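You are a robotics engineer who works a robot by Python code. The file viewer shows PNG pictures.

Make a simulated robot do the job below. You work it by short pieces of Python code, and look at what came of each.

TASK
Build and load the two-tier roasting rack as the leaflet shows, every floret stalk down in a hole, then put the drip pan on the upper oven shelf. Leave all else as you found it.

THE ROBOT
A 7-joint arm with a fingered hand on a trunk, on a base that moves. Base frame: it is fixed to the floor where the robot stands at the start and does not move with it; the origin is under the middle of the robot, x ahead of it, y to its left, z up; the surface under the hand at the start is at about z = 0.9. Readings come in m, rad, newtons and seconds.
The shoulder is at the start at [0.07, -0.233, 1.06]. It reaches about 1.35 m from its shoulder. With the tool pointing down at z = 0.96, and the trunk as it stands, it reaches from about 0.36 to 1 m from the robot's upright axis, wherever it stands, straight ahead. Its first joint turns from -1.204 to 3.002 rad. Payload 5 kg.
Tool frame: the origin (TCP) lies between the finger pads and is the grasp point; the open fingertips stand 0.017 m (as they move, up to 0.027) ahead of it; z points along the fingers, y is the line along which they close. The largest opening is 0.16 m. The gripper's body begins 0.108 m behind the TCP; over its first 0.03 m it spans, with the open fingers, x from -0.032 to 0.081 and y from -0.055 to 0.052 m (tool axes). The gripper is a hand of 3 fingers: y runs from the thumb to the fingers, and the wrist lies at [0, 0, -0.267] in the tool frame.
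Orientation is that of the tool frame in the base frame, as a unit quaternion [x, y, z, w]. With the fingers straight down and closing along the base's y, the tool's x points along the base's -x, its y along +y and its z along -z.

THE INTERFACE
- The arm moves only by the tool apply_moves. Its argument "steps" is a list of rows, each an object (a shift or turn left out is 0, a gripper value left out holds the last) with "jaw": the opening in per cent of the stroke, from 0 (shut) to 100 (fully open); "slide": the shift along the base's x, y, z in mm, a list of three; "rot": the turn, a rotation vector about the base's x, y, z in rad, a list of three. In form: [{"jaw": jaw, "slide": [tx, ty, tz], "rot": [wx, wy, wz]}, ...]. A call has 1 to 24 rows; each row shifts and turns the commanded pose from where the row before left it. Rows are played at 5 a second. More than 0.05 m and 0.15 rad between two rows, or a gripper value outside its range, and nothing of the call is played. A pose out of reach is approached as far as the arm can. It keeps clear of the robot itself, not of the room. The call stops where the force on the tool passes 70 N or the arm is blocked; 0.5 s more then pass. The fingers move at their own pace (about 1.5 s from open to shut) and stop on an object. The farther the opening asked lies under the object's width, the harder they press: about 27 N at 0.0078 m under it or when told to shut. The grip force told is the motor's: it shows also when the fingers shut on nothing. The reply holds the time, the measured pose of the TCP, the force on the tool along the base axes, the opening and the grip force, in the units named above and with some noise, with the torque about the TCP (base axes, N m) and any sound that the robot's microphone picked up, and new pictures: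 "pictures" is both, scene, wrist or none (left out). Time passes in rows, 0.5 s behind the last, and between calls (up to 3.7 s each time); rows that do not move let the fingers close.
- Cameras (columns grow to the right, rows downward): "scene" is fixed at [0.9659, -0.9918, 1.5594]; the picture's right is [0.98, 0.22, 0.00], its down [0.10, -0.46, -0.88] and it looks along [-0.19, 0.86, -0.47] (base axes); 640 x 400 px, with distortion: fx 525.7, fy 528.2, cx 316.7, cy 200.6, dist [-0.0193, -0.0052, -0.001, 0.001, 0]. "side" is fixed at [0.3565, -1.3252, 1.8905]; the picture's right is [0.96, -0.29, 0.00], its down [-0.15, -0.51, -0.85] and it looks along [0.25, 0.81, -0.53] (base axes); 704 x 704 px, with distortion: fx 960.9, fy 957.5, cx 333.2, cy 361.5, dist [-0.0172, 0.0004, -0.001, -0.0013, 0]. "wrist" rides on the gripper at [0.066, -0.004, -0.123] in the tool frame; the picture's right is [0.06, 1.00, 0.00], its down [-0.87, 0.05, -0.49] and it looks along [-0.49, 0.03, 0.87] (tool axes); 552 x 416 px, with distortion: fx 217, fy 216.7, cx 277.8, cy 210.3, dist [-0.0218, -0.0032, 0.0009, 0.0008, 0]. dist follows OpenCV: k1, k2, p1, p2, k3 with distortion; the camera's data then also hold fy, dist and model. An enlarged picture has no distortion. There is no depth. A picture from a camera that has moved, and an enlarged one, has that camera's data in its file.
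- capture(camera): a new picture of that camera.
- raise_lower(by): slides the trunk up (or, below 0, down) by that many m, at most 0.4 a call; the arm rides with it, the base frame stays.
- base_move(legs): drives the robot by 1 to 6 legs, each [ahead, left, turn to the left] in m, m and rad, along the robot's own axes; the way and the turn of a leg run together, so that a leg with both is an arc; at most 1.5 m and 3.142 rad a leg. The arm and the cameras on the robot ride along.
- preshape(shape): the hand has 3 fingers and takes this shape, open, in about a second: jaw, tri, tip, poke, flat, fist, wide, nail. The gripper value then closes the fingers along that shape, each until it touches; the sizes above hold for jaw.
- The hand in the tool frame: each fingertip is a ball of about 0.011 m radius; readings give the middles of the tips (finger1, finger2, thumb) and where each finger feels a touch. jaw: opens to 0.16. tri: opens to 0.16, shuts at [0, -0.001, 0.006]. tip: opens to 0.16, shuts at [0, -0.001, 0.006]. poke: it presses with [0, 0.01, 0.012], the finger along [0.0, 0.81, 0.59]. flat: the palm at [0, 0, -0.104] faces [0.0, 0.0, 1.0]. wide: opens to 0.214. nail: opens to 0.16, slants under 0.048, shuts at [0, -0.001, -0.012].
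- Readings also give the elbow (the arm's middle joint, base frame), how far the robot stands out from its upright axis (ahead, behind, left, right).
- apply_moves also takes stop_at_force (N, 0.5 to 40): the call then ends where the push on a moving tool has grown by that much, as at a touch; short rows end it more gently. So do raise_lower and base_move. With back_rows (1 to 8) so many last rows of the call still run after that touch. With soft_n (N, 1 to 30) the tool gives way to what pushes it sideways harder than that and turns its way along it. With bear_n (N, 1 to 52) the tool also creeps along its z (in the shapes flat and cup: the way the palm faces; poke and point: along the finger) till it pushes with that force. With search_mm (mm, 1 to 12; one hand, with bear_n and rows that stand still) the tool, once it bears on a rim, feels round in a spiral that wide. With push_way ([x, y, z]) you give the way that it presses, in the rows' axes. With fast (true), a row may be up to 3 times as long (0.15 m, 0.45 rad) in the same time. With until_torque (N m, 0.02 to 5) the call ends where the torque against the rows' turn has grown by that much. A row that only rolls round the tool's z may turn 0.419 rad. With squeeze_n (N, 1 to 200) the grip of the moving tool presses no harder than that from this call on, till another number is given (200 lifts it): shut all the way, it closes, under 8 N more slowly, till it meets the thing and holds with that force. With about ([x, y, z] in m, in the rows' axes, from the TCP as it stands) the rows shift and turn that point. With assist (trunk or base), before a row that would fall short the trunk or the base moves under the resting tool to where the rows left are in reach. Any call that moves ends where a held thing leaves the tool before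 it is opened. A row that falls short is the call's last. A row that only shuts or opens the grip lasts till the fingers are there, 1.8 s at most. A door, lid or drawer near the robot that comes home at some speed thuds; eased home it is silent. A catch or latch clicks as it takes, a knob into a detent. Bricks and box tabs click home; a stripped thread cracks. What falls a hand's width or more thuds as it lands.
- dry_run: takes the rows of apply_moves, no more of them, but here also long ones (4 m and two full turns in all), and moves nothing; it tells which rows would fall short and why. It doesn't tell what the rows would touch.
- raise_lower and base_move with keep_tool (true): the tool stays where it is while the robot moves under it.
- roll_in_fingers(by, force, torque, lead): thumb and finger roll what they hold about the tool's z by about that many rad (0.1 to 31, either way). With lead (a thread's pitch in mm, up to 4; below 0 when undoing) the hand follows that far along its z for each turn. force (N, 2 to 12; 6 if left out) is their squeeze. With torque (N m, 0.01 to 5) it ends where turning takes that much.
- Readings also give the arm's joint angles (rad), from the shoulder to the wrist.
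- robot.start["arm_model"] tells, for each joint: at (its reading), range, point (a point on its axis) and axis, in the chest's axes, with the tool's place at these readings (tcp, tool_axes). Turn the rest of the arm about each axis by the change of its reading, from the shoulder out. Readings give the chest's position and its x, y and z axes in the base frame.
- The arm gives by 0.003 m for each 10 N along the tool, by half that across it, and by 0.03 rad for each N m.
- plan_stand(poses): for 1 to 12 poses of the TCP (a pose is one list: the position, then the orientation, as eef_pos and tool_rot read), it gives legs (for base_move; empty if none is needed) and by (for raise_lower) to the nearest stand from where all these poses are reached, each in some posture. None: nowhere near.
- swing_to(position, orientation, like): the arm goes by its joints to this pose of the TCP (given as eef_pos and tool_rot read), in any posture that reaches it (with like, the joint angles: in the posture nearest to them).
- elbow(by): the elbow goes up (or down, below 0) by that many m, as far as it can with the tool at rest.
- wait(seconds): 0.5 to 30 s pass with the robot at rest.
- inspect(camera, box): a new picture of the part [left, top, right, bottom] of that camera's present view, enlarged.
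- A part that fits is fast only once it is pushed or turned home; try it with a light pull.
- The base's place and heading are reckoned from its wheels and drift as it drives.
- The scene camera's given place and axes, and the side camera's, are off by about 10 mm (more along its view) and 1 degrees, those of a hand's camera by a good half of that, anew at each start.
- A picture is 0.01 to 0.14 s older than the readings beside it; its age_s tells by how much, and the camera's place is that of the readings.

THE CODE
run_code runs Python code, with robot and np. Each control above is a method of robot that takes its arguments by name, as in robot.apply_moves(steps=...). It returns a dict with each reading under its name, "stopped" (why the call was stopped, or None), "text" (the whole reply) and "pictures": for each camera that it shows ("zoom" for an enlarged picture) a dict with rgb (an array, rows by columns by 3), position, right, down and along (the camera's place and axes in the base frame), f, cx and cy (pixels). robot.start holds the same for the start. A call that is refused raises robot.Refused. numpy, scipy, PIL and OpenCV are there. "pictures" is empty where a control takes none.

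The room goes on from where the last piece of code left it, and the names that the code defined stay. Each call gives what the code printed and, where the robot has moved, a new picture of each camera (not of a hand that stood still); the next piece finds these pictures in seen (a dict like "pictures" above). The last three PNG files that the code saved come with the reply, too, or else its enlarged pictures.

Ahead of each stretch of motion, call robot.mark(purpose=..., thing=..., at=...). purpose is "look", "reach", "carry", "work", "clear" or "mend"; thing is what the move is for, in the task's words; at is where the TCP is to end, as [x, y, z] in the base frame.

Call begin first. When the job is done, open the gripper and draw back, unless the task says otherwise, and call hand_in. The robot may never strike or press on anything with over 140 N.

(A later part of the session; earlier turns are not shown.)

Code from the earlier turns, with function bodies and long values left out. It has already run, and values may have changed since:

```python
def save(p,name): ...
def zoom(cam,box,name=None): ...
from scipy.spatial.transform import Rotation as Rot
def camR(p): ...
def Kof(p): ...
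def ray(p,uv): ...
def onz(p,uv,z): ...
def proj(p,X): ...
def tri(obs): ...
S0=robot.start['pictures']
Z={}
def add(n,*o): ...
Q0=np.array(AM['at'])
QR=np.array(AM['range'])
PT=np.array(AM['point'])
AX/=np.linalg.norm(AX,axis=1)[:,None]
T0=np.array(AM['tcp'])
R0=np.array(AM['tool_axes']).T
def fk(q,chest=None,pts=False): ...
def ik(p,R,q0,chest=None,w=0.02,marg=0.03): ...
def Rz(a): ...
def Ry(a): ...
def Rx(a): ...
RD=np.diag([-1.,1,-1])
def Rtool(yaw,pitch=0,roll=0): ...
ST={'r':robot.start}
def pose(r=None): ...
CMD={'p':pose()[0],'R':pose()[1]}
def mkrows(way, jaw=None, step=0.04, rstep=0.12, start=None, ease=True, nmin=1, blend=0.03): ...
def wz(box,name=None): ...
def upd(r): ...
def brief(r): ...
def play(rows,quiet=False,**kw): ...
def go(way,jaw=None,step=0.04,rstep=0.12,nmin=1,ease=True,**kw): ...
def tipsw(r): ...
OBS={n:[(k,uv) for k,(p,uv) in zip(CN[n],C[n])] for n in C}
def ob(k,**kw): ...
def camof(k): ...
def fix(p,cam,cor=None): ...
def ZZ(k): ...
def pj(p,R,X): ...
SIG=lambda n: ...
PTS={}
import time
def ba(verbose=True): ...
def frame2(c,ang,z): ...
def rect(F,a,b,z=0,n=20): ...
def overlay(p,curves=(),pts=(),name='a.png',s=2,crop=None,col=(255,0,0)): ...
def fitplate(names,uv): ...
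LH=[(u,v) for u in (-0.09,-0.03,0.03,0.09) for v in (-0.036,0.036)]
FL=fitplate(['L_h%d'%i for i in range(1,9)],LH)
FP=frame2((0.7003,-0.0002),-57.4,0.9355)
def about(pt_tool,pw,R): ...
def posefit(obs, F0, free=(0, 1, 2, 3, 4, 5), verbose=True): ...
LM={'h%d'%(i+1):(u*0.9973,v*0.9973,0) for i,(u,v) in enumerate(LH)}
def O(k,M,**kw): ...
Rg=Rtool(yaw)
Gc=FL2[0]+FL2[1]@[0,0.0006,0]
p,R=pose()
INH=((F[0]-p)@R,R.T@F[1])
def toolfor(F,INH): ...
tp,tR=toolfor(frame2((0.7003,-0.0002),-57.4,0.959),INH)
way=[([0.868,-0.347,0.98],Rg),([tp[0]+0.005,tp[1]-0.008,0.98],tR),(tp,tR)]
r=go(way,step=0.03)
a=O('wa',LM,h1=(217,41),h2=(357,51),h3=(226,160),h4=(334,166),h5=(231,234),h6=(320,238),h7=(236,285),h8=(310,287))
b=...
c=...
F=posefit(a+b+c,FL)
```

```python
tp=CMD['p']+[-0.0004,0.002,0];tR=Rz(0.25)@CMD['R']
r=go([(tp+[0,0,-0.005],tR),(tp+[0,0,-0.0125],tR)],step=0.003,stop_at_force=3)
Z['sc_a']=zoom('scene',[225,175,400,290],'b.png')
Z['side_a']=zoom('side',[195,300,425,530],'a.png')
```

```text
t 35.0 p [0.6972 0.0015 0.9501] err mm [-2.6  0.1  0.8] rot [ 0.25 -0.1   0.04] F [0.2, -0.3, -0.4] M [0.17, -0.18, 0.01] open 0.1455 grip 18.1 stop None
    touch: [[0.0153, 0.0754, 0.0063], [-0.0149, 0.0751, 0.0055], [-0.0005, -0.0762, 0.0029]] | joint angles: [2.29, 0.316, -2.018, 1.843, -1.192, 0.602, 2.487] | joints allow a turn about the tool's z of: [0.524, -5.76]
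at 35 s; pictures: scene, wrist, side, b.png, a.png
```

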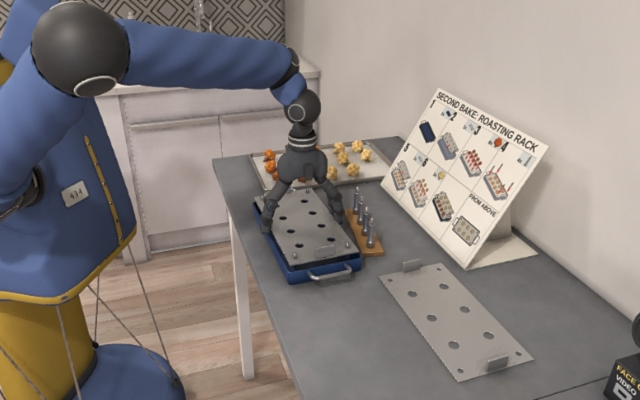

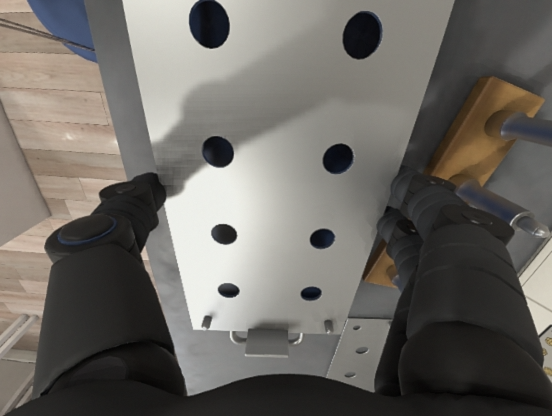

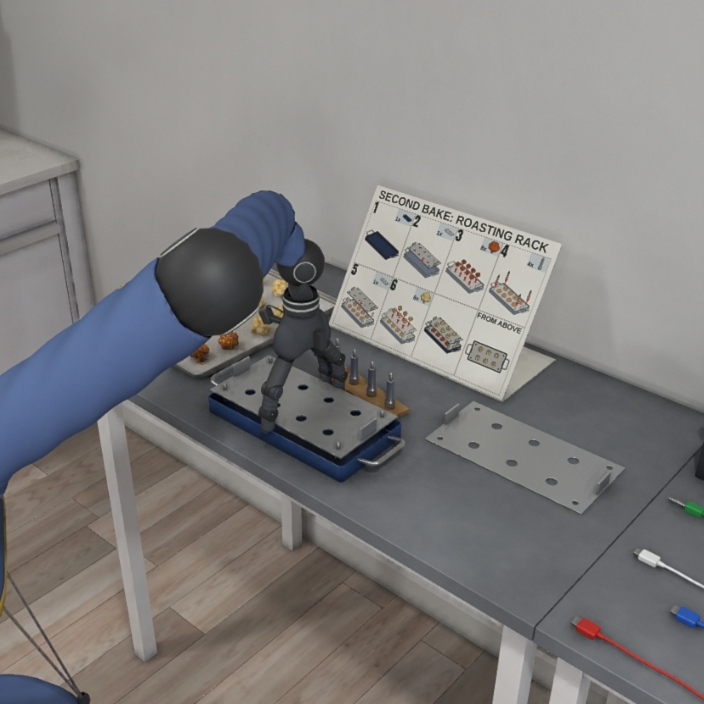

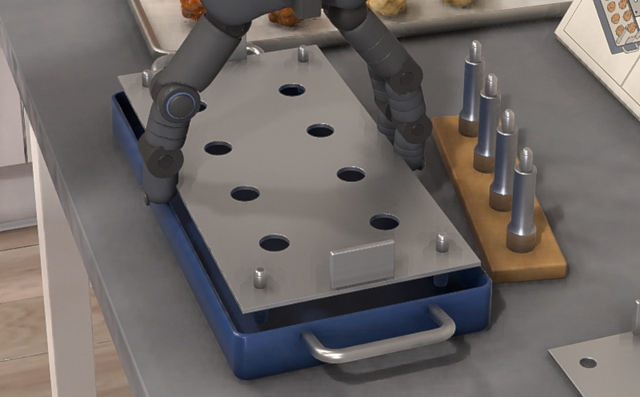

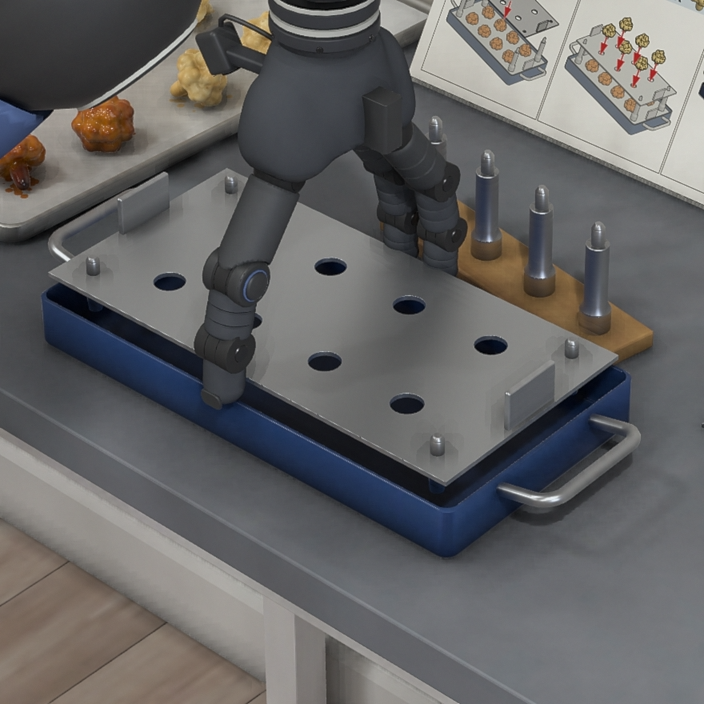

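```python
r=go([(CMD['p']+[0.0022,0,0.0008],CMD['R'])],nmin=2)
p,R=pose(); c=p+R@INH[0]; d=(c+[0,-0.001,0]-FP[0])@FP[1]; print('plate offset in pan',d)
if abs(d[0])<0.002 and abs(d[1])<0.0018:
    robot.mark(purpose='clear',thing='lower rack plate',at=(CMD['p']+[0,0,0.05]).tolist())
    r=play([{'jaw':100},{'jaw':100}])
Z['sc_a']=zoom('scene',[225,175,400,290],'b.png')
Z['side_a']=zoom('side',[195,300,425,530],'a.png')
```

```text
t 35.6 p [0.702  0.0023 0.95  ] err mm [ 0.   0.9 -0.1] rot [ 0.4  -0.06  0.14] F [-1.2, -0.3, -1.6] M [0.1, -0.1, 0.01] open 0.1455 grip 18.1 stop None
    touch: [[0.0145, 0.0751, 0.0062], [-0.0151, 0.0741, 0.0041], [-0.0004, -0.0766, 0.0027]] | joint angles: [2.288, 0.314, -2.018, 1.836, -1.192, 0.604, 2.482] | joints allow a turn about the tool's z of: [0.524, -5.76]
plate offset in pan [-0.0006  0.0025  0.0117]
at 36 s; pictures: scene, wrist, side, b.png, a.png
```

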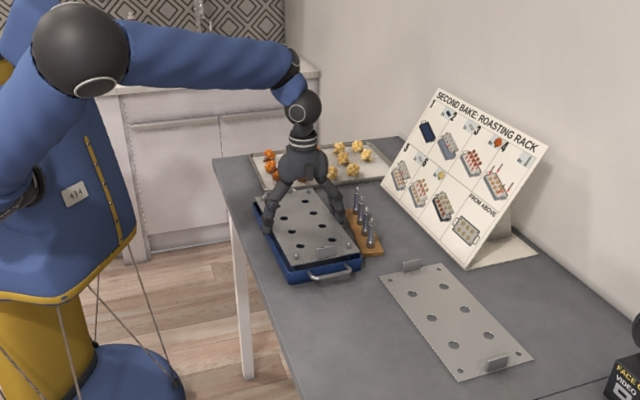

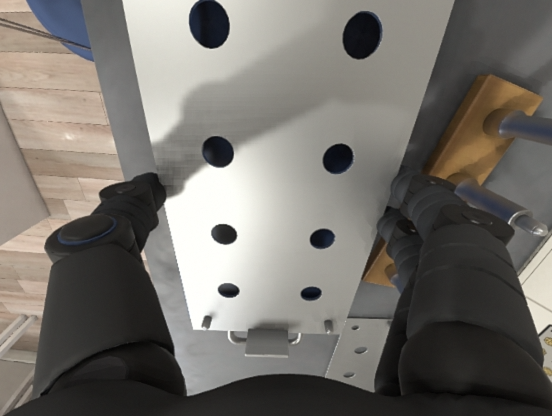

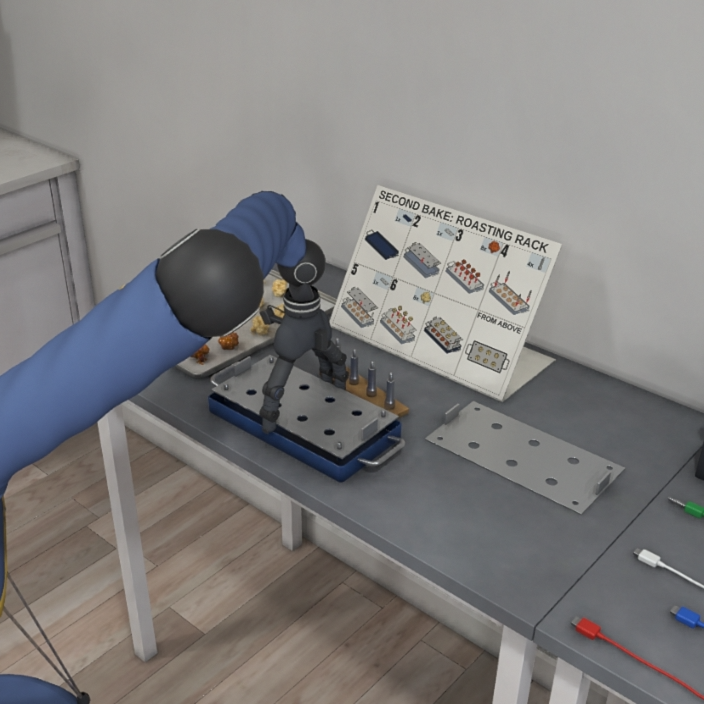

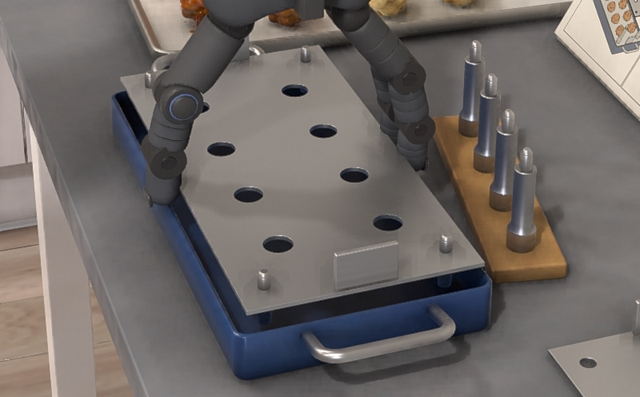

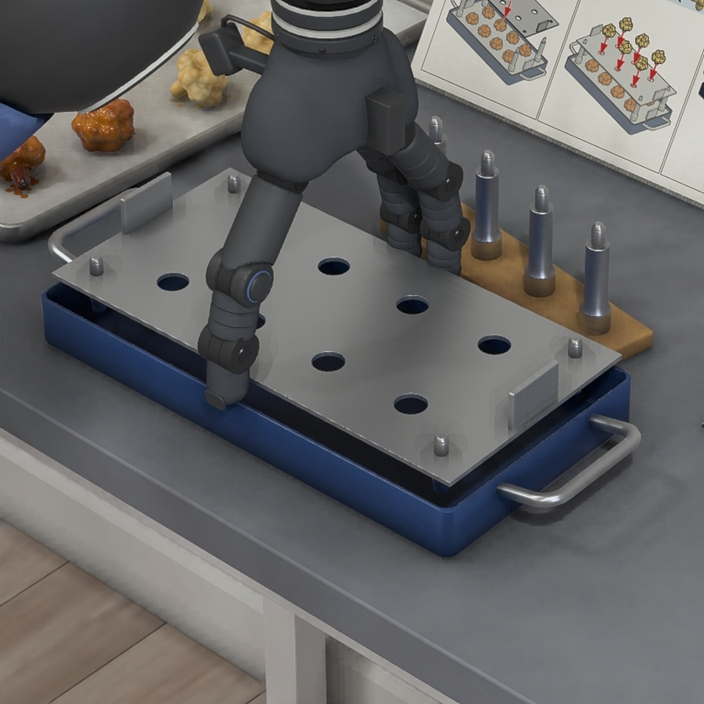

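```python
b=O('side_a',LM,h1=(173,282),h4=(334,266),h5=(328,361),h6=(413,305),h7=(410,404),h8=(494,345),c1=(52,273),c2=(232,168),c3=(622,356),c4=(449,485))
c=O('sc_a',LM,h2=(295,91),h3=(221,149),h4=(323,131),h5=(248,194),h6=(354,175),h7=(278,244),h8=(388,222),c1=(120,77),c3=(485,265),c4=(246,312))
F=posefit(b+c,FL); print((F[0]-FP[0])@FP[1])
w=robot.capture(camera='wrist')['pictures']['wrist']; p,R=pose(); print((w['position']-p)@R)
for k in ['w0a','w1a','w2a','w3']: print(k,(Z[k]['position']-Z[k]['tool'][0])@Z[k]['tool'][1])
print(w['position']-seen['wrist']['position'])
```

```text
c [ 0.7011 -0.0003  0.9497] yaw,pitch,roll [-57.2137   0.5457   0.2367] res mm max 1.23
[0.0005 0.0006 0.0142]
[ 0.0682 -0.0045 -0.1232]
w0a [ 0.0648 -0.0046 -0.1226]
w1a [ 0.0659 -0.0055 -0.123 ]
w2a [ 0.0668 -0.0041 -0.1235]
w3 [ 0.0652 -0.0041 -0.1241]
[0. 0. 0.]
at 36 s; pictures: none, as the robot has not moved
```

```python
robot.mark(purpose='clear',thing='lower rack plate',at=(CMD['p']+[0,0,0.04]).tolist())
r=play([{'jaw':100},{'jaw':100},{'slide':[0,0,10]},{'slide':[0,0,20]},{'slide':[0,0,10]}])
Z['sc_a']=zoom('scene',[225,175,400,290],'b.png')
Z['side_a']=zoom('side',[195,300,425,530],'a.png')
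Z['wa']=wz([0,0,552,416],'c.png')
```

```text
t 37.7 p [0.7007 0.003  0.9895] err mm [-1.3  1.6 -0.6] rot [0.2  0.05 0.04] F [-0.3, 0.1, -0.4] M [0.0, 0.03, -0.01] open 0.1597 grip 0.0 stop None
    joint angles: [2.332, 0.307, -2.011, 1.801, -1.225, 0.663, 2.447] | joints allow a turn about the tool's z of: [0.524, -5.585]
at 38 s; pictures: scene, wrist, side, b.png, a.png, c.png
```

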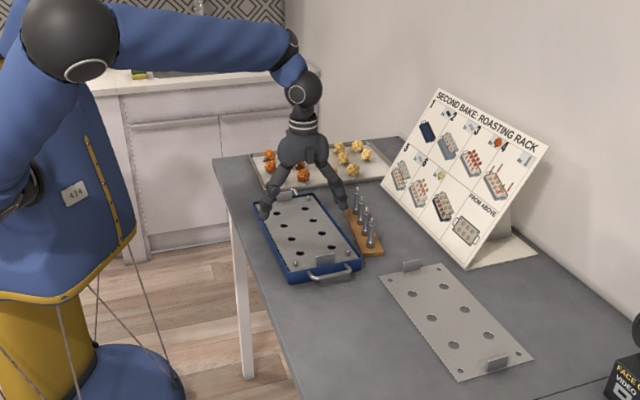

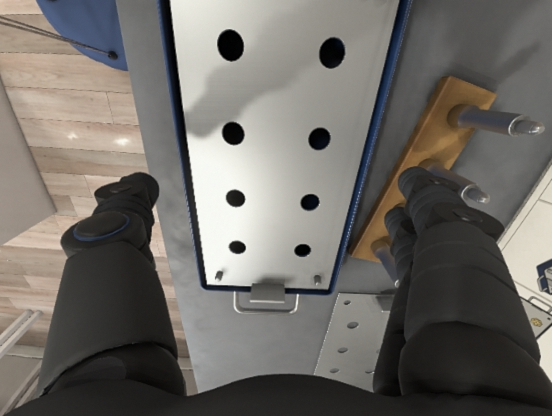

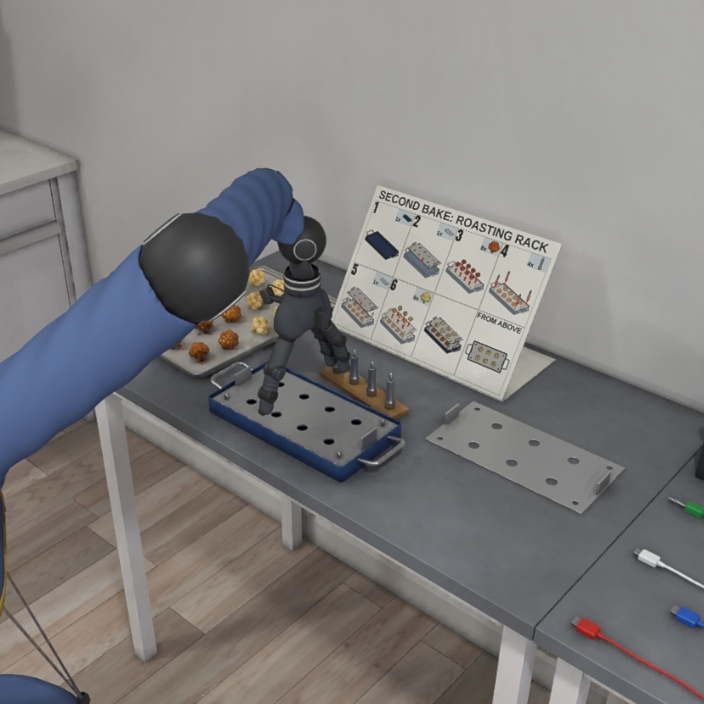

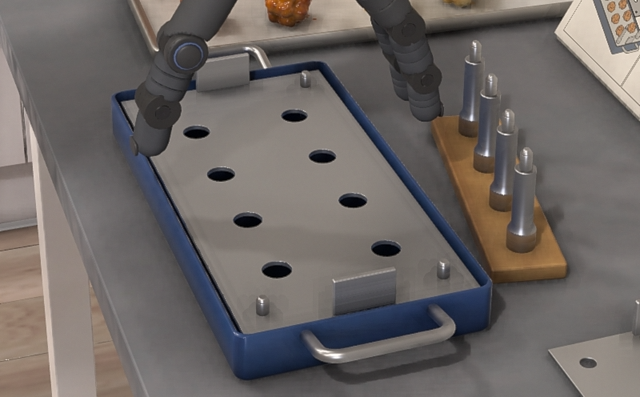

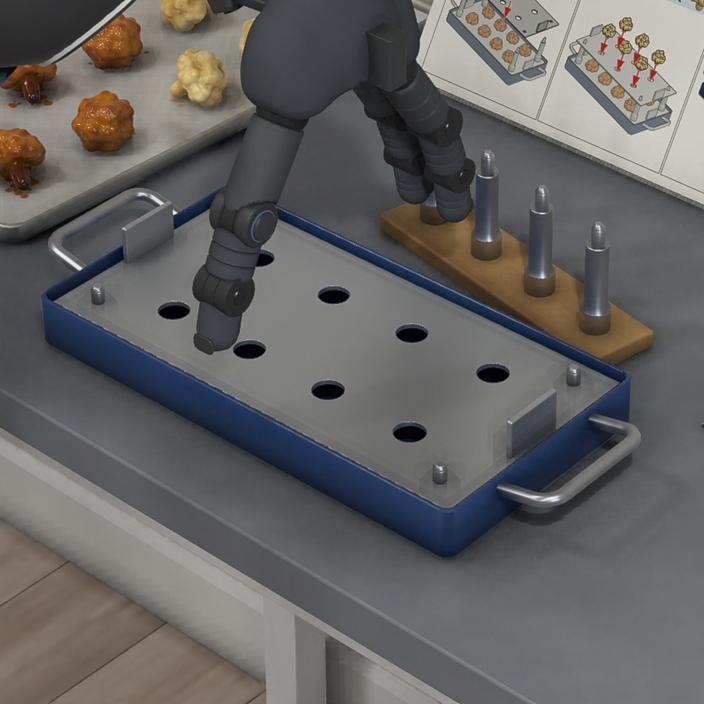

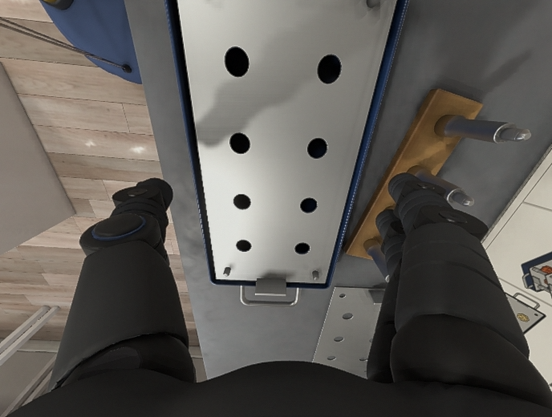

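```python
Z['w4']=Z['wa'];Z['side_4']=Z['side_a'];Z['sc_4']=Z['sc_a']
ob('w4',M_h1=(237,62),M_h2=(329,69),M_h3=(239,143),M_h4=(317,148),M_h5=(241,202),M_h6=(309,205),M_h7=(243,246),M_h8=(303,248),post2=(527,134),post3=(468,203))
ob('side_4',M_h1=(174,310),M_h3=(249,349),M_h4=(334,294),M_h5=(328,389),M_h6=(412,333),M_h7=(409,432),M_h8=(492,373),M_p1=(97,286),M_p3=(574,367),M_p4=(440,465))
ob('sc_4',M_h1=(196,131),M_h2=(294,115),M_h3=(221,174),M_h4=(322,156),M_h5=(248,219),M_h6=(353,200),M_h7=(276,269),M_h8=(386,248),M_p2=(305,72),M_p3=(444,260),M_p4=(262,297))
ba()
FM=fitplate(['M_h%d'%i for i in range(1,9)],LH)
for n in PTS:
    if n[0]=='M' or n[:4]=='post': print(n,PTS[n],(PTS[n]-FM[0])@FM[1])
Z['sc_f1']=zoom('scene',[255,135,345,191],'a.png')
Z['sc_f2']=zoom('scene',[300,130,390,186],'b.png')
```

```text
side [-0.0016  0.0023  0.0044 -0.002   0.001  -0.0025] [0.0049 0.0056 0.0036 0.0035 0.0029 0.0023]
scene [-0.0068  0.0048  0.0036 -0.0039 -0.0015 -0.0137] [0.0035 0.0029 0.0032 0.0024 0.003  0.0034]
wrist [-0.0017  0.0061 -0.0009 -0.0059  0.0098  0.0077] [0.0007 0.0013 0.0009 0.0044 0.0021 0.0016]
rms 5.044177611846681 [('L_c1', 'side_pl', [0.1, -3.2]), ('post2', 'w1c', [3.6, 0.4]), ('post2', 'w4', [-52.5, 68.1]), ('post3', 'w4', [-36.1, 49.4])]
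[  0.7022  -0.0004 -57.0396   0.9895] 0.000748245852600124 0.9311969797151346
post1 [0.8038 0.131  0.9872] [-0.055   0.1567  0.056 ]
post2 [0.8225 0.0865 0.9866] [-0.0075  0.1482  0.0554]
post3 [0.8406 0.0394 0.9867] [0.0419 0.1378 0.0555]
post4 [ 0.8587 -0.0064  0.9864] [0.0902 0.128  0.0552]
M_h1 [0.6239 0.0549 0.9315] [-0.089  -0.0356  0.0003]
M_h2 [0.684  0.0932 0.9322] [-0.0885  0.0356  0.001 ]
M_h3 [0.6559 0.0053 0.9309] [-0.03   -0.0358 -0.0003]
M_h4 [0.716  0.0438 0.9317] [-0.0296  0.0356  0.0005]
M_h5 [ 0.6884 -0.0449  0.9312] [ 0.0298 -0.0358  0.    ]
M_h6 [ 0.7486 -0.0056  0.9309] [ 0.0296  0.0361 -0.0003]
M_h7 [ 0.7203 -0.095   0.9307] [ 0.0892 -0.0363 -0.0005]
M_h8 [ 0.7808 -0.055   0.9303] [ 0.0885  0.0362 -0.0009]
M_p3 [ 0.821  -0.0775  0.9419] [0.1293 0.0577 0.0107]
M_p4 [ 0.7239 -0.1404  0.9409] [ 0.1293 -0.058   0.0097]
at 38 s; pictures: a.png, b.png
```

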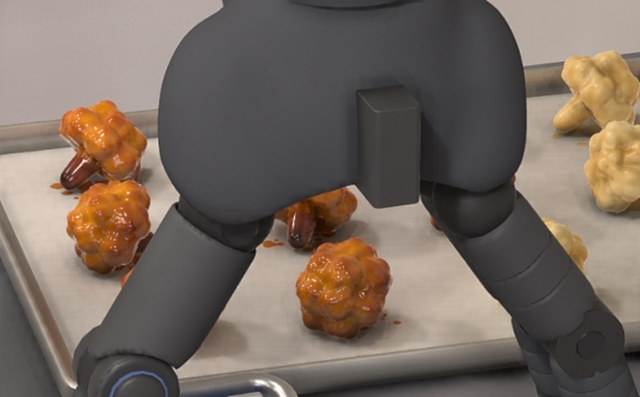

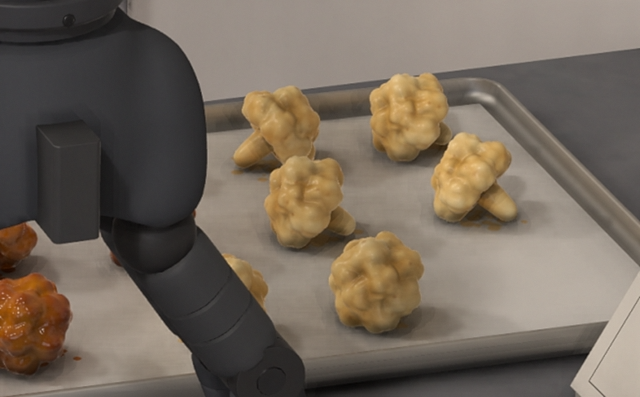

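```python
OBS['post3']=[o for o in OBS['post3'] if o[0]!='w4']
ob('w4',post1=(527,134),post2=(468,203))
# stalk tips (centre of the rounded end)
ob('side_fl',o1t=(121,340),o3t=(281,428),o4t=(206,299),o5t=(292,341),o7t=(309,261),y1t=(370,225),y3t=(437,335),y5t=(543,220),y1=(385,200),y4=(448,176))
ob('sc_fl',o1t=(101,159),o3t=(155,252),o4t=(195,147),o5t=(230,193),o7t=(303,140),y1t=(378,129),y2t=(433,167),y5t=(523,156),y1=(399,107),y4=(469,104))
ob('w0a',o1t=(377,59),o4t=(430,221),o5t=(260,309),o7t=(455,380),o6t=(161,378))
ob('w0b',y3t=(151,161))
ob('w1d',o3t=(238,139),o5t=(326,250),o7t=(388,349),o4t=(474,232))
ob('sc_f2',y1t=(245,157),y2t=(345,226),y5t=(507,210),y4t=(441,137))
Z['sc_f2']
keep={n:OBS.pop(n) for n in list(OBS) if n in ('y2t','y4t','o6t')}
ba()
FM=fitplate(['M_h%d'%i for i in range(1,9)],LH)
for n in PTS:
    if n[0]=='M' or n[:4]=='post': print(n,PTS[n],(PTS[n]-FM[0])@FM[1])
for n in sorted(PTS):
    if n[0] in 'oy' and len(n)==2:
        s=''
        if n+'t' in PTS:
            d=PTS[n+'t']-PTS[n]; s=f"tip {PTS[n+'t']} len {np.linalg.norm(d):.4f} az {np.degrees(np.arctan2(d[1],d[0])):.0f} el {np.degrees(np.arcsin(-d[2]/np.linalg.norm(d))):.0f}"
        print(n,PTS[n],s)
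```

```text
side [-0.0007 -0.0016  0.0033 -0.0046  0.0001 -0.0006] [0.004  0.0048 0.0033 0.003  0.0024 0.002 ]
scene [-0.0073  0.004   0.0038 -0.0048 -0.0017 -0.0112] [0.0029 0.0028 0.003  0.0023 0.0024 0.0028]
wrist [-0.0016  0.0055 -0.0023 -0.0044  0.0095  0.007 ] [0.0007 0.0011 0.0007 0.0034 0.0019 0.0014]
rms 0.3813734550003116 [('L_c1', 'side_pl', [0.1, -3.0]), ('post2', 'w4', [1.8, 1.7])]
[  0.7014   0.0004 -57.1425   0.9948] 0.0006635120523110286 0.930546192995483
post1 [0.8033 0.1323 0.9859] [-0.0555  0.1572  0.0554]
post2 [0.8213 0.0846 0.987 ] [-0.0057  0.1465  0.0564]
post3 [0.8397 0.0383 0.9868] [0.0432 0.1368 0.0563]
post4 [ 0.858  -0.007   0.9862] [0.0912 0.1275 0.0557]
M_h1 [0.6229 0.0562 0.9308] [-0.0895 -0.0357  0.0002]
M_h2 [0.683  0.0949 0.9311] [-0.0893  0.0359  0.0006]
M_h3 [0.655  0.0061 0.9303] [-0.03   -0.0359 -0.0002]
M_h4 [0.7153 0.0448 0.9309] [-0.0298  0.0358  0.0003]
M_h5 [ 0.6875 -0.0444  0.9308] [ 0.0301 -0.0359  0.0003]
M_h6 [ 0.7479 -0.005   0.9303] [ 0.0297  0.0362 -0.0003]
M_h7 [ 0.7195 -0.0948  0.9304] [ 0.0898 -0.0364 -0.0001]
M_h8 [ 0.78   -0.0547  0.9298] [ 0.0889  0.0361 -0.0007]
M_p3 [ 0.8201 -0.078   0.9418] [0.1302 0.0572 0.0113]
M_p4 [ 0.723  -0.1408  0.9411] [ 0.1303 -0.0585  0.0106]
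o1 [0.4944 0.4007 0.9254] tip [0.4849 0.388  0.9119] len 0.0209 az -127 el 40
o2 [0.5229 0.3234 0.9234] 
o3 [0.5655 0.266  0.9247] tip [0.5686 0.2513 0.9093] len 0.0215 az -78 el 46
o4 [0.5612 0.4352 0.9254] tip [0.5474 0.4265 0.912 ] len 0.0211 az -148 el 40
o5 [0.5919 0.3707 0.9241] tip [0.5941 0.354  0.9114] len 0.0211 az -82 el 37
o6 [0.6285 0.2897 0.9232] 
o7 [0.6133 0.4715 0.9261] tip [0.6259 0.4604 0.9114] len 0.0223 az -41 el 41
o8 [0.6551 0.3928 0.9234] 
y1 [0.6895 0.5102 0.9251] tip [0.6755 0.4993 0.9115] len 0.0223 az -142 el 37
y2 [0.7142 0.4319 0.9242] 
y3 [0.7011 0.328  0.9227] tip [0.6875 0.3356 0.9112] len 0.0194 az 151 el 36
y4 [0.7411 0.536  0.9233] 
y5 [0.7781 0.4729 0.9239] tip [0.7947 0.471  0.9117] len 0.0207 az -7 el 36
y6 [0.7563 0.3616 0.9231]
at 38 s; pictures: none, as the robot has not moved
```

```python
FLO={}
for n in ['o%d'%i for i in range(1,9)]+['y%d'%i for i in range(1,7)]:
    c=PTS[n].copy(); az=None
    if n+'t' in PTS: d=PTS[n+'t']-c; az=np.degrees(np.arctan2(d[1],d[0]))
    elif n+'t' in keep:
        k,uv=keep[n+'t'][-1]; cam=ZZ(k); A=np.arange(-180,180,2.)
        T=np.c_[c[0]+0.0167*np.cos(np.radians(A)),c[1]+0.0167*np.sin(np.radians(A)),np.full(len(A),0.9115)]
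        e=np.linalg.norm(proj(cam,T)-uv,axis=1); az=A[e.argmin()]; print(n,az,e.min())
    FLO[n]={'c':c,'az':az}
FLO['o2']['az']=45;FLO['o8']['az']=85;FLO['y6']['az']=80
def handcaps(op):
    yt=op/2+0.011; C=[]
    for x in (0.015,-0.015):
        P=[(x,yt,0.006),(x,yt+0.016,-0.017),(x,yt+0.026,-0.055),(x,0.035,-0.105)];rr=[0.011,0.013,0.014,0.014]
        C.append((np.array(P),rr))
    C.append((np.array([(0,-yt,0.005),(0,-yt-0.013,-0.010),(0,-yt-0.036,-0.034),(0,-0.035,-0.10)]),[0.011,0.013,0.016,0.015]))
    S=[];Rr=[]
    for P,rr in C:
        for i in range(3):
            for t in np.linspace(0,1,5): S.append(P[i]*(1-t)+P[i+1]*t);Rr.append(rr[i]*(1-t)+rr[i+1]*t)
    return np.array(S),np.array(Rr),C
p,R=pose(Z['side_h2']['r'])
overlay(ZZ('side_h2'),[p+P@R.T for P,_ in handcaps(0.045)[2]],name='a.png',s=1)
qn=np.array(ST['r']['joint angles']);q_ref=np.array([2.3,0.1,-1.9,1.6,-1.1,0.7,1.0])
def bestik(p,R,seeds=None):
    out=[]
    for j7 in (-2,0,2):
        q0=q_ref.copy();q0[6]=j7; out.append(ik(np.array(p),R,q0))
    return min(out,key=lambda o:round(o[1]*1000+o[2]*100)+0.01*np.linalg.norm(o[0][:6]-q_ref[:6]))
for n,f in FLO.items():
    for s in (1,-1):
        R=Rtool(f['az']-180 if s==1 else f['az'],28*s); q,e,er=bestik(f['c']-R[:,2]*0.008,R)
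        print(n,round(f['az']),s,np.round(q,2),round(e*1000,1),round(np.degrees(er),1))
```

```text
o6 72.0 3.334403073866808
y2 16.0 1.925731792136904
y4 30.0 0.7205624975022716
o1 -127 1 [ 2.18 -0.37 -1.77  1.4  -1.44  0.95  0.77] 40.9 11.1
o1 -127 -1 [ 2.18 -0.37 -1.77  1.4  -1.44  0.95 -2.37] 40.9 11.1
o2 45 1 [ 2.29 -0.04 -1.75  2.08 -0.94  0.04 -1.7 ] 0.0 0.0
o2 45 -1 [ 2.35 -0.05 -1.81  2.09 -0.86  0.06  1.46] 0.0 0.0
o3 -78 1 [ 2.37 -0.37 -1.93  1.58 -1.44  0.76 -0.1 ] 11.3 3.5
o3 -78 -1 [ 2.37 -0.37 -1.95  1.56 -1.44  0.78  2.97] 14.4 4.3
o4 -148 1 [ 2.1  -0.37 -1.8   1.21 -1.44  0.98  1.  ] 43.8 11.6
o4 -148 -1 [ 2.24 -0.37 -1.98  1.3  -1.04  1.17 -1.9 ] 42.2 11.8
o5 -82 1 [ 2.27 -0.37 -1.85  1.44 -1.44  0.69 -0.05] 45.7 13.0
o5 -82 -1 [ 2.27 -0.37 -1.88  1.4  -1.44  0.72  2.97] 48.6 13.8
o6 72 1 [ 2.18  0.15 -1.87  1.94 -0.73  0.21 -2.45] 0.0 0.0
o6 72 -1 [ 2.08  0.18 -1.75  1.93 -0.88  0.17  0.64] 0.0 0.0
o7 -41 1 [ 2.17 -0.37 -1.69  1.44 -1.44  0.27 -0.67] 61.7 15.5
o7 -41 -1 [ 2.17 -0.37 -1.69  1.44 -1.44  0.27  2.48] 61.7 15.5
o8 85 1 [ 2.16 -0.02 -1.91  1.68 -0.64  0.38 -2.68] 0.0 0.0
o8 85 -1 [ 2.03  0.01 -1.75  1.66 -0.85  0.31  0.37] 0.0 0.0
y1 -142 1 [ 2.21 -0.37 -2.13  1.15 -0.73  1.18  1.27] 89.7 23.9
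y1 -142 -1 [ 2.21 -0.37 -2.13  1.15 -0.72  1.18 -1.87] 89.6 23.8
y2 16 1 [ 2.25 -0.33 -1.91  1.47 -1.06  0.2  -1.56] 0.0 0.0
y2 16 -1 [ 2.34 -0.36 -2.01  1.49 -0.91  0.29  1.66] 0.0 0.0
y3 151 1 [ 2.05 -0.14 -1.96  1.19 -1.08  1.07  2.01] 0.0 0.0
y3 151 -1 [ 1.96 -0.15 -1.81  1.11 -1.34  0.96 -1.3 ] 0.0 0.0
y4 30 1 [ 1.93 -0.37 -1.59  1.17 -1.28 -0.06 -2.08] 8.9 2.0
y4 30 -1 [ 1.93 -0.37 -1.59  1.17 -1.28 -0.06  1.06] 8.9 2.0
y5 -7 1 [ 1.97 -0.37 -1.65  1.15 -1.44 -0.06 -1.52] 26.3 6.4
y5 -7 -1 [ 1.97 -0.37 -1.65  1.15 -1.44 -0.06  1.62] 26.3 6.4
y6 80 1 [ 2.14 -0.   -1.99  1.54 -0.62  0.45 -2.73] 0.0 0.0
y6 80 -1 [ 2.01  0.03 -1.81  1.51 -0.86  0.37  0.29] 0.0 0.0
at 38 s; pictures: a.png
```

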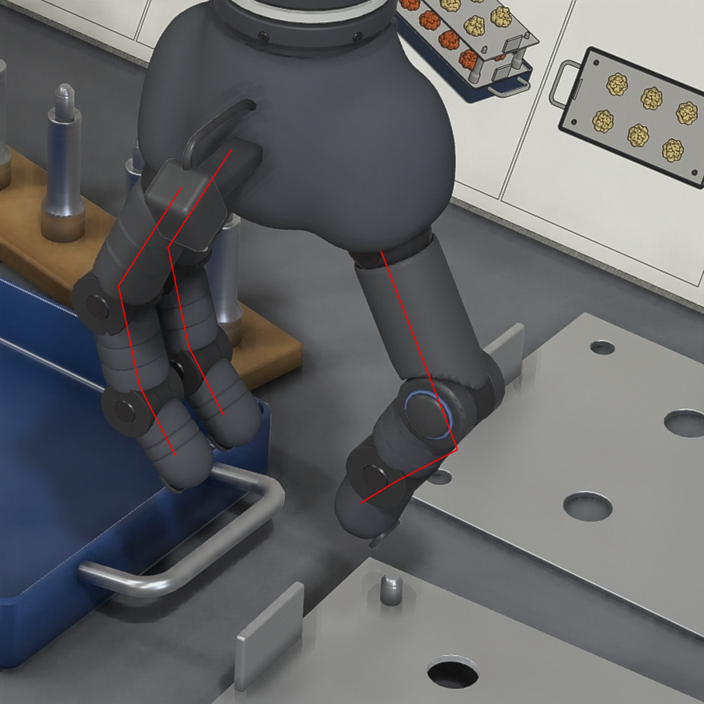

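```python
def rodr(a,th):
    K=np.array([[0,-a[2],a[1]],[a[2],0,-a[0]],[-a[1],a[0],0]]); return np.eye(3)+np.sin(th)[:,None,None]*K+(1-np.cos(th))[:,None,None]*(K@K)
def fkv(q):
    n=len(q);R=np.tile(np.eye(3),(n,1,1));t=np.zeros((n,3));P=[];A=[]
    for i in range(7):
        P.append(R@PT[i]+t);A.append(R@AX[i]);Ri=rodr(AX[i],q[:,i]-Q0[i])
        t=np.einsum('nij,nj->ni',R,PT[i]-Ri@PT[i])+t;R=R@Ri
    return R@T0+t,R@R0,np.stack(P,1),np.stack(A,1)
def ikv(p,R,q0,marg=0.05,it=80,lo=None,hi=None):
    q=q0.copy();lo=QR[:,0]+marg if lo is None else lo;hi=QR[:,1]-marg if hi is None else hi
    for k in range(it):
        a,B,P,A=fkv(q);e=np.c_[p-a,0.3*Rot.from_matrix(R@B.transpose(0,2,1)).as_rotvec()]
        J=np.concatenate([np.cross(A,a[:,None]-P),0.3*A],2).transpose(0,2,1)
        def step(J): return np.einsum('nji,nj->ni',J,np.linalg.solve(J@J.transpose(0,2,1)+0.001*np.eye(6),e[...,None])[...,0])
        dq=step(J);m=((q<=lo+1e-6)&(dq<0))|((q>=hi-1e-6)&(dq>0));dq=step(J*(~m)[:,None,:])
        q=np.clip(q+dq*np.minimum(1,0.4/np.maximum(np.abs(dq).max(1),1e-9))[:,None],lo,hi)
    a,B,P,A=fkv(q)
    return q,np.linalg.norm(p-a,axis=1)+0.3*np.linalg.norm(Rot.from_matrix(R@B.transpose(0,2,1)).as_rotvec(),axis=1),P
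def tochest(ps,Rs,st):
    x,y,h,dz=st;B=Rz(h);return (np.array(ps)-[x,y,1.0588+dz])@B,B.T@np.array(Rs)
def reach(ps,Rs,st,marg=0.1,free7=True):
    p,R=tochest(ps,Rs,st);lo=QR[:,0]+marg;hi=QR[:,1]-marg
    if free7: lo[6]=-9;hi[6]=9
    best=None
    for q0 in ([2.2,0.3,-1.9,1.5,-1.0,0.6,0],[1.2,0.6,-1.2,1.3,-0.5,0.5,0]):
        q,e,P=ikv(p,R,np.tile(q0,(len(p),1)).astype(float),lo=lo,hi=hi,it=50)
        if best is None: best=[q,e]
        else: m=(e<best[1])&(best[1]>0.001);best[0][m]=q[m];best[1][m]=e[m]
    return best
cs=ZZ('side_pan');sc=fix(S0['scene'],'scene');sd=fix(S0['side'],'side')
E1=onz(sc,(212,159),0.902);E2=onz(sc,(297,385),0.902);E3=onz(sd,(65,352),0.902);E4=onz(sd,(537,628),0.902);E5=onz(sd,(287,247),0.902);E6=onz(sd,(680,400),0.902)
print(E1,E2,E3,E4,E5,E6); d=E4-E3; print(np.degrees(np.arctan2(d[1],d[0])))
TU=d/np.linalg.norm(d);TV=np.array([-TU[1],TU[0],0]);print('edge dist',E3@TV,E4@TV,'u',E3@TU,E4@TU,'depth',E5@TV,E6@TV, 'pan',FP[0]@TU,FP[0]@TV)
print('legs',onz(sd,(145,660),0),onz(sc,(249,379),0),onz(sd,(291,548),0))
ps=[];Rs=[];nm=[]
for n,f in FLO.items():
    R=Rtool(f['az']-180,28);ps+=[f['c']-R[:,2]*0.008,f['c']-R[:,2]*0.008+[0,0,0.07]];Rs+=[R,R];nm+=[n,n]
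for n,p in [('post1',PTS['post1']),('post4',PTS['post4']),('Ut1',[0.95,-0.065,0.93]),('Uc',[1.03,-0.19,0.92]),('p1',FM[0]+FM[1]@[-0.13,-0.058,0.08]),('p4',FM[0]+FM[1]@[0.13,-0.058,0.08])]:
    ps.append(np.array(p));Rs.append(Rtool(0));nm.append(n)
res=[];t=time.time()
for dv in (0,0.08,0.15):
  for du in (0,-0.1,-0.2,-0.3,-0.4):
    for h in (0,20,35,50,65):
      for dz in (0,0.15,0.3):
        xy=TV*dv+TU*du;st=(xy[0],xy[1],h,dz);q,e=reach(ps,Rs,st);res.append((int((e>0.002).sum()),round(float(e.sum()),3),dv,du,h,dz,sorted(set(np.array(nm)[e>0.002].tolist()))))
res.sort();print(time.time()-t)
for x in res[:40]: print(x)
```

```text
[0.3174 0.3771 0.902 ] [ 0.7987 -0.4162  0.902 ] [0.317  0.3706 0.902 ] [ 0.879  -0.5404  0.902 ] [0.8549 0.7116 0.902 ] [ 1.3793 -0.1238  0.902 ]
-58.33480168730144
edge dist 0.46440414973567656 0.4644041497356766 u -0.14904678929329804 0.9213859678864069 depth 1.1012135728689165 1.1089497657017253 pan 0.36779605010805666 0.5959414363214829
legs [0.3783 0.3591 0.    ] [0.3911 0.3649 0.    ] [0.8256 0.6429 0.    ]
55.02001237869263
(2, 0.033, 0.08, -0.1, 20, 0.3, ['o2'])
(2, 0.065, 0.08, -0.2, 20, 0.3, ['o2'])
(2, 0.079, 0, -0.2, 20, 0.3, ['y1'])
(2, 0.093, 0, -0.1, 20, 0.3, ['y1'])
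(2, 0.115, 0.15, -0.4, 0, 0.3, ['Uc', 'y1'])
(2, 0.147, 0, -0.1, 20, 0.15, ['y1'])
(2, 0.189, 0.15, -0.3, 20, 0.3, ['o2'])
(3, 0.031, 0, -0.1, 35, 0.3, ['o2', 'y1'])
(3, 0.046, 0, -0.2, 35, 0.3, ['o2', 'y1'])
(3, 0.061, 0, 0, 35, 0.3, ['p4', 'y1'])
(3, 0.15, 0.08, 0, 35, 0.3, ['o2', 'p1'])
(3, 0.154, 0.15, -0.4, 20, 0.3, ['Uc', 'o2'])
(3, 0.159, 0, -0.3, 20, 0.3, ['Uc', 'y1'])
(3, 0.164, 0.15, -0.4, 0, 0.15, ['Uc', 'y1'])
(3, 0.185, 0, 0, 35, 0.15, ['p4', 'y1'])
(3, 0.213, 0.08, -0.2, 35, 0.3, ['o2', 'p1'])
(3, 0.217, 0.08, -0.3, 0, 0.3, ['Uc', 'y1'])
(3, 0.234, 0.08, -0.3, 0, 0.15, ['Uc', 'y1'])
(3, 0.244, 0.15, -0.2, 20, 0.3, ['o2', 'p1'])
(4, 0.064, 0.08, -0.3, 20, 0.3, ['Uc', 'o2', 'p4'])
(4, 0.078, 0.15, -0.3, 0, 0.3, ['Uc', 'o2', 'y1'])
(4, 0.109, 0, 0, 50, 0.3, ['Uc', 'o2', 'p1'])
(4, 0.163, 0.08, -0.1, 20, 0.15, ['o2', 'p4', 'y1'])
(4, 0.167, 0, -0.1, 50, 0.3, ['Ut1', 'o2', 'p1'])
(4, 0.225, 0.08, -0.3, 35, 0.3, ['o2', 'o3', 'post4'])
(4, 0.226, 0.08, -0.1, 35, 0.3, ['o2', 'o6', 'p1'])
(4, 0.239, 0, -0.2, 20, 0.15, ['Uc', 'p4', 'y1'])
(4, 0.241, 0.08, -0.2, 20, 0.15, ['o2', 'p4', 'y1'])
(4, 0.267, 0, -0.3, 20, 0.15, ['Uc', 'p4', 'y1'])
(4, 0.274, 0, -0.4, 20, 0.3, ['Uc', 'Ut1', 'y1'])
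(4, 0.296, 0.08, -0.4, 0, 0.3, ['Uc', 'Ut1', 'y1'])
(4, 0.31, 0.15, -0.3, 20, 0.15, ['o2', 'p1', 'post4'])
(4, 0.324, 0.08, -0.4, 0, 0.15, ['Uc', 'Ut1', 'y1'])
(4, 0.344, 0, -0.1, 20, 0, ['Uc', 'p4', 'y1'])
(4, 0.542, 0, -0.4, 0, 0.3, ['Uc', 'Ut1', 'y1'])
(5, 0.087, 0, -0.3, 35, 0.3, ['Uc', 'o2', 'o3', 'y1'])
(5, 0.115, 0.08, -0.4, 20, 0.3, ['Uc', 'o2', 'p4', 'y1'])
(5, 0.132, 0.08, 0, 20, 0.3, ['o7', 'p1', 'y1'])
(5, 0.139, 0, -0.1, 35, 0.15, ['o2', 'post4', 'y1'])
(5, 0.148, 0.08, 0, 20, 0, ['o7', 'p4', 'y1'])
at 38 s; pictures: none, as the robot has not moved
```

```python
res=[];t=time.time()
for dv in (0.02,0.05,0.08):
  for du in (-0.05,-0.1,-0.15,-0.2):
    for h in (10,18,26,34):
      for dz in (0.25,0.32,0.39):
        xy=TV*dv+TU*du;st=(xy[0],xy[1],h,dz);q,e=reach(ps,Rs,st,marg=0.12);res.append((int((e>0.002).sum()),round(float(e.sum()),3),dv,du,h,dz,sorted(set(np.array(nm)[e>0.002].tolist()))))
res.sort(key=lambda x:x[1]);print(time.time()-t)
for x in res[:20]: print(x)
poses=[list(map(float,ps[2*i]))+Rot.from_matrix(Rs[2*i]).as_quat().tolist() for i in (0,1,2,3,4,5,6,7,8,11,12)]
r=robot.plan_stand(poses=poses);print(r['text'])
```

```text
31.022634267807007
(0, 0.001, 0.05, -0.1, 26, 0.39, [])
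(0, 0.003, 0.02, -0.05, 34, 0.39, [])
(1, 0.004, 0.08, -0.15, 18, 0.39, ['o2'])
(1, 0.006, 0.05, -0.05, 26, 0.39, ['y1'])
(1, 0.008, 0.05, -0.15, 26, 0.39, ['o2'])
(1, 0.008, 0.08, -0.2, 18, 0.39, ['o2'])
(2, 0.009, 0.02, -0.1, 34, 0.39, ['o2', 'p4'])
(1, 0.012, 0.05, -0.2, 26, 0.39, ['o2'])
(1, 0.013, 0.02, -0.15, 34, 0.39, ['o2'])
(1, 0.015, 0.02, -0.2, 34, 0.39, ['o2'])
(2, 0.019, 0.08, -0.05, 26, 0.39, ['o2', 'p1'])
(3, 0.02, 0.05, -0.05, 26, 0.32, ['o2', 'p1', 'y1'])
(3, 0.025, 0.08, -0.1, 18, 0.39, ['o7', 'y1'])
(2, 0.026, 0.02, -0.2, 26, 0.39, ['y1'])
(2, 0.027, 0.05, -0.2, 18, 0.39, ['y1'])
(2, 0.028, 0.05, -0.05, 34, 0.39, ['o2', 'p1'])
(1, 0.028, 0.08, -0.1, 26, 0.39, ['o2'])
(3, 0.029, 0.02, -0.05, 34, 0.32, ['o2', 'p1', 'y1'])
(2, 0.029, 0.02, -0.15, 26, 0.39, ['y1'])
(2, 0.034, 0.05, -0.15, 18, 0.39, ['y1'])
legs: [[0.0, 0.15, 0.0], [0.0, 0.0, 0.262]]
by: 0.0
at 38 s; pictures: scene, wrist, side
```

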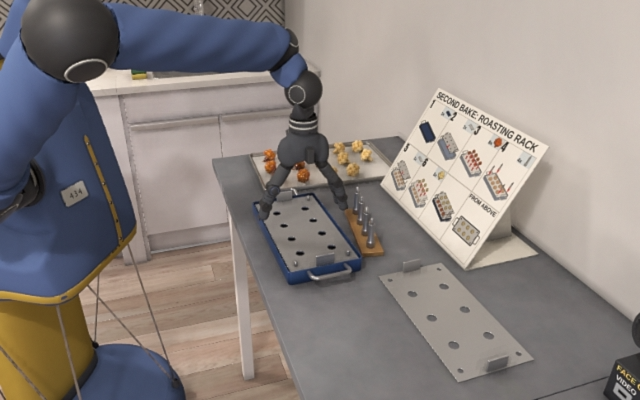

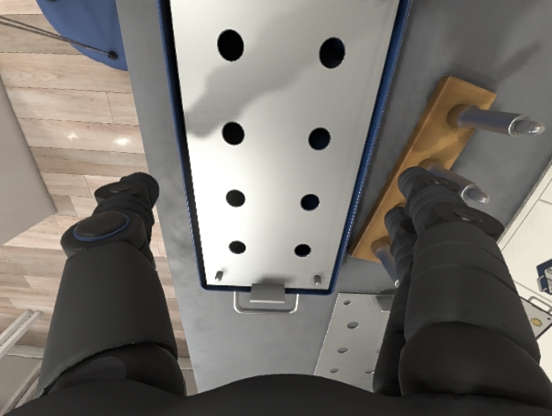

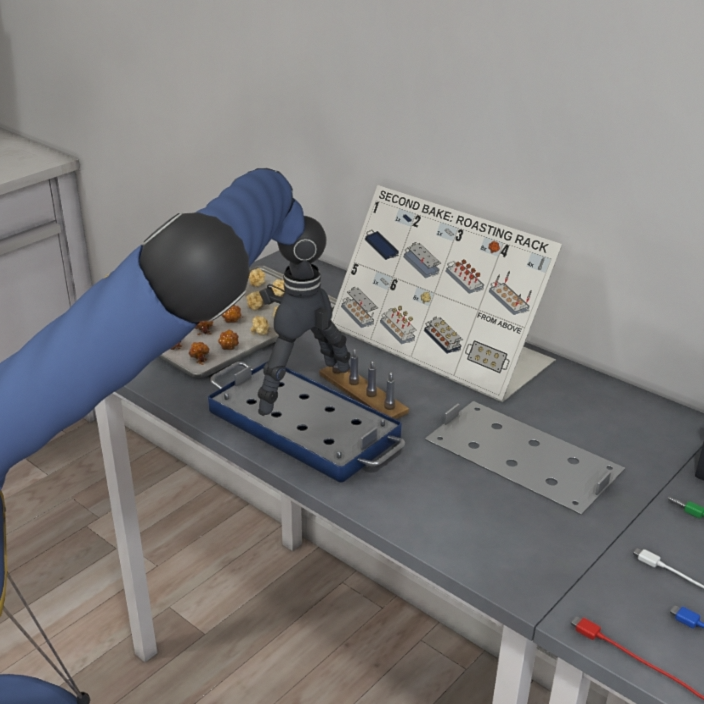

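```python
robot.mark(purpose='reach',thing='coated floret',at=[0.57,0.27,1.0])
r=upd(robot.raise_lower(by=0.38));CMD['p'],CMD['R']=pose(r);brief(r)
Z['wh1']=robot.capture(camera='wrist')['pictures']['wrist'];save(Z['wh1'],'a.png')
r=upd(robot.base_move(legs=[[0.011,0.11,0.454]]));CMD['p'],CMD['R']=pose(r);print(r['text'])
```

```text
t 43.0 p [0.7018 0.0015 1.368 ] err mm [0. 0. 0.] rot [0. 0. 0.] F [-0.3, 0.0, 0.3] M [0.0, -0.01, 0.01] open 0.1597 grip 0.2 stop None
    joint angles: [2.339, 0.304, -2.018, 1.806, -1.216, 0.668, 2.452]
time_s: 45.3
eef_pos: [0.6139, 0.4235, 1.3681]
tool_rot: [0.266, 0.964, -0.002, -0.005]
wrist_force: [-0.4, 1.4, 0.1]
moment: [-0.03, -0.01, 0.0]
opening: 0.1597
grip_force: 0.0
shape: jaw
fingertips: [[0.0152, 0.0911, 0.0071], [-0.0152, 0.0899, 0.0064], [-0.0003, -0.0925, 0.0046]]
joint angles: [2.34, 0.305, -2.018, 1.806, -1.216, 0.668, 2.452]
elbow: [0.5765, -0.0113, 1.8055]
trunk travel left (down, up): [-0.828, 0.112]
robot x, y, heading: [-0.0138, 0.1106, 0.458]
stands out: [0.802, 0.28, 0.28, 0.458]
chest position: [-0.0076, 0.1108, 1.4386]
chest axes: [[0.8961, 0.4437, -0.0045], [-0.4437, 0.8962, 0.0017], [0.0048, 0.0005, 1.0]]
at 45 s; pictures: scene, wrist, side, a.png
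```

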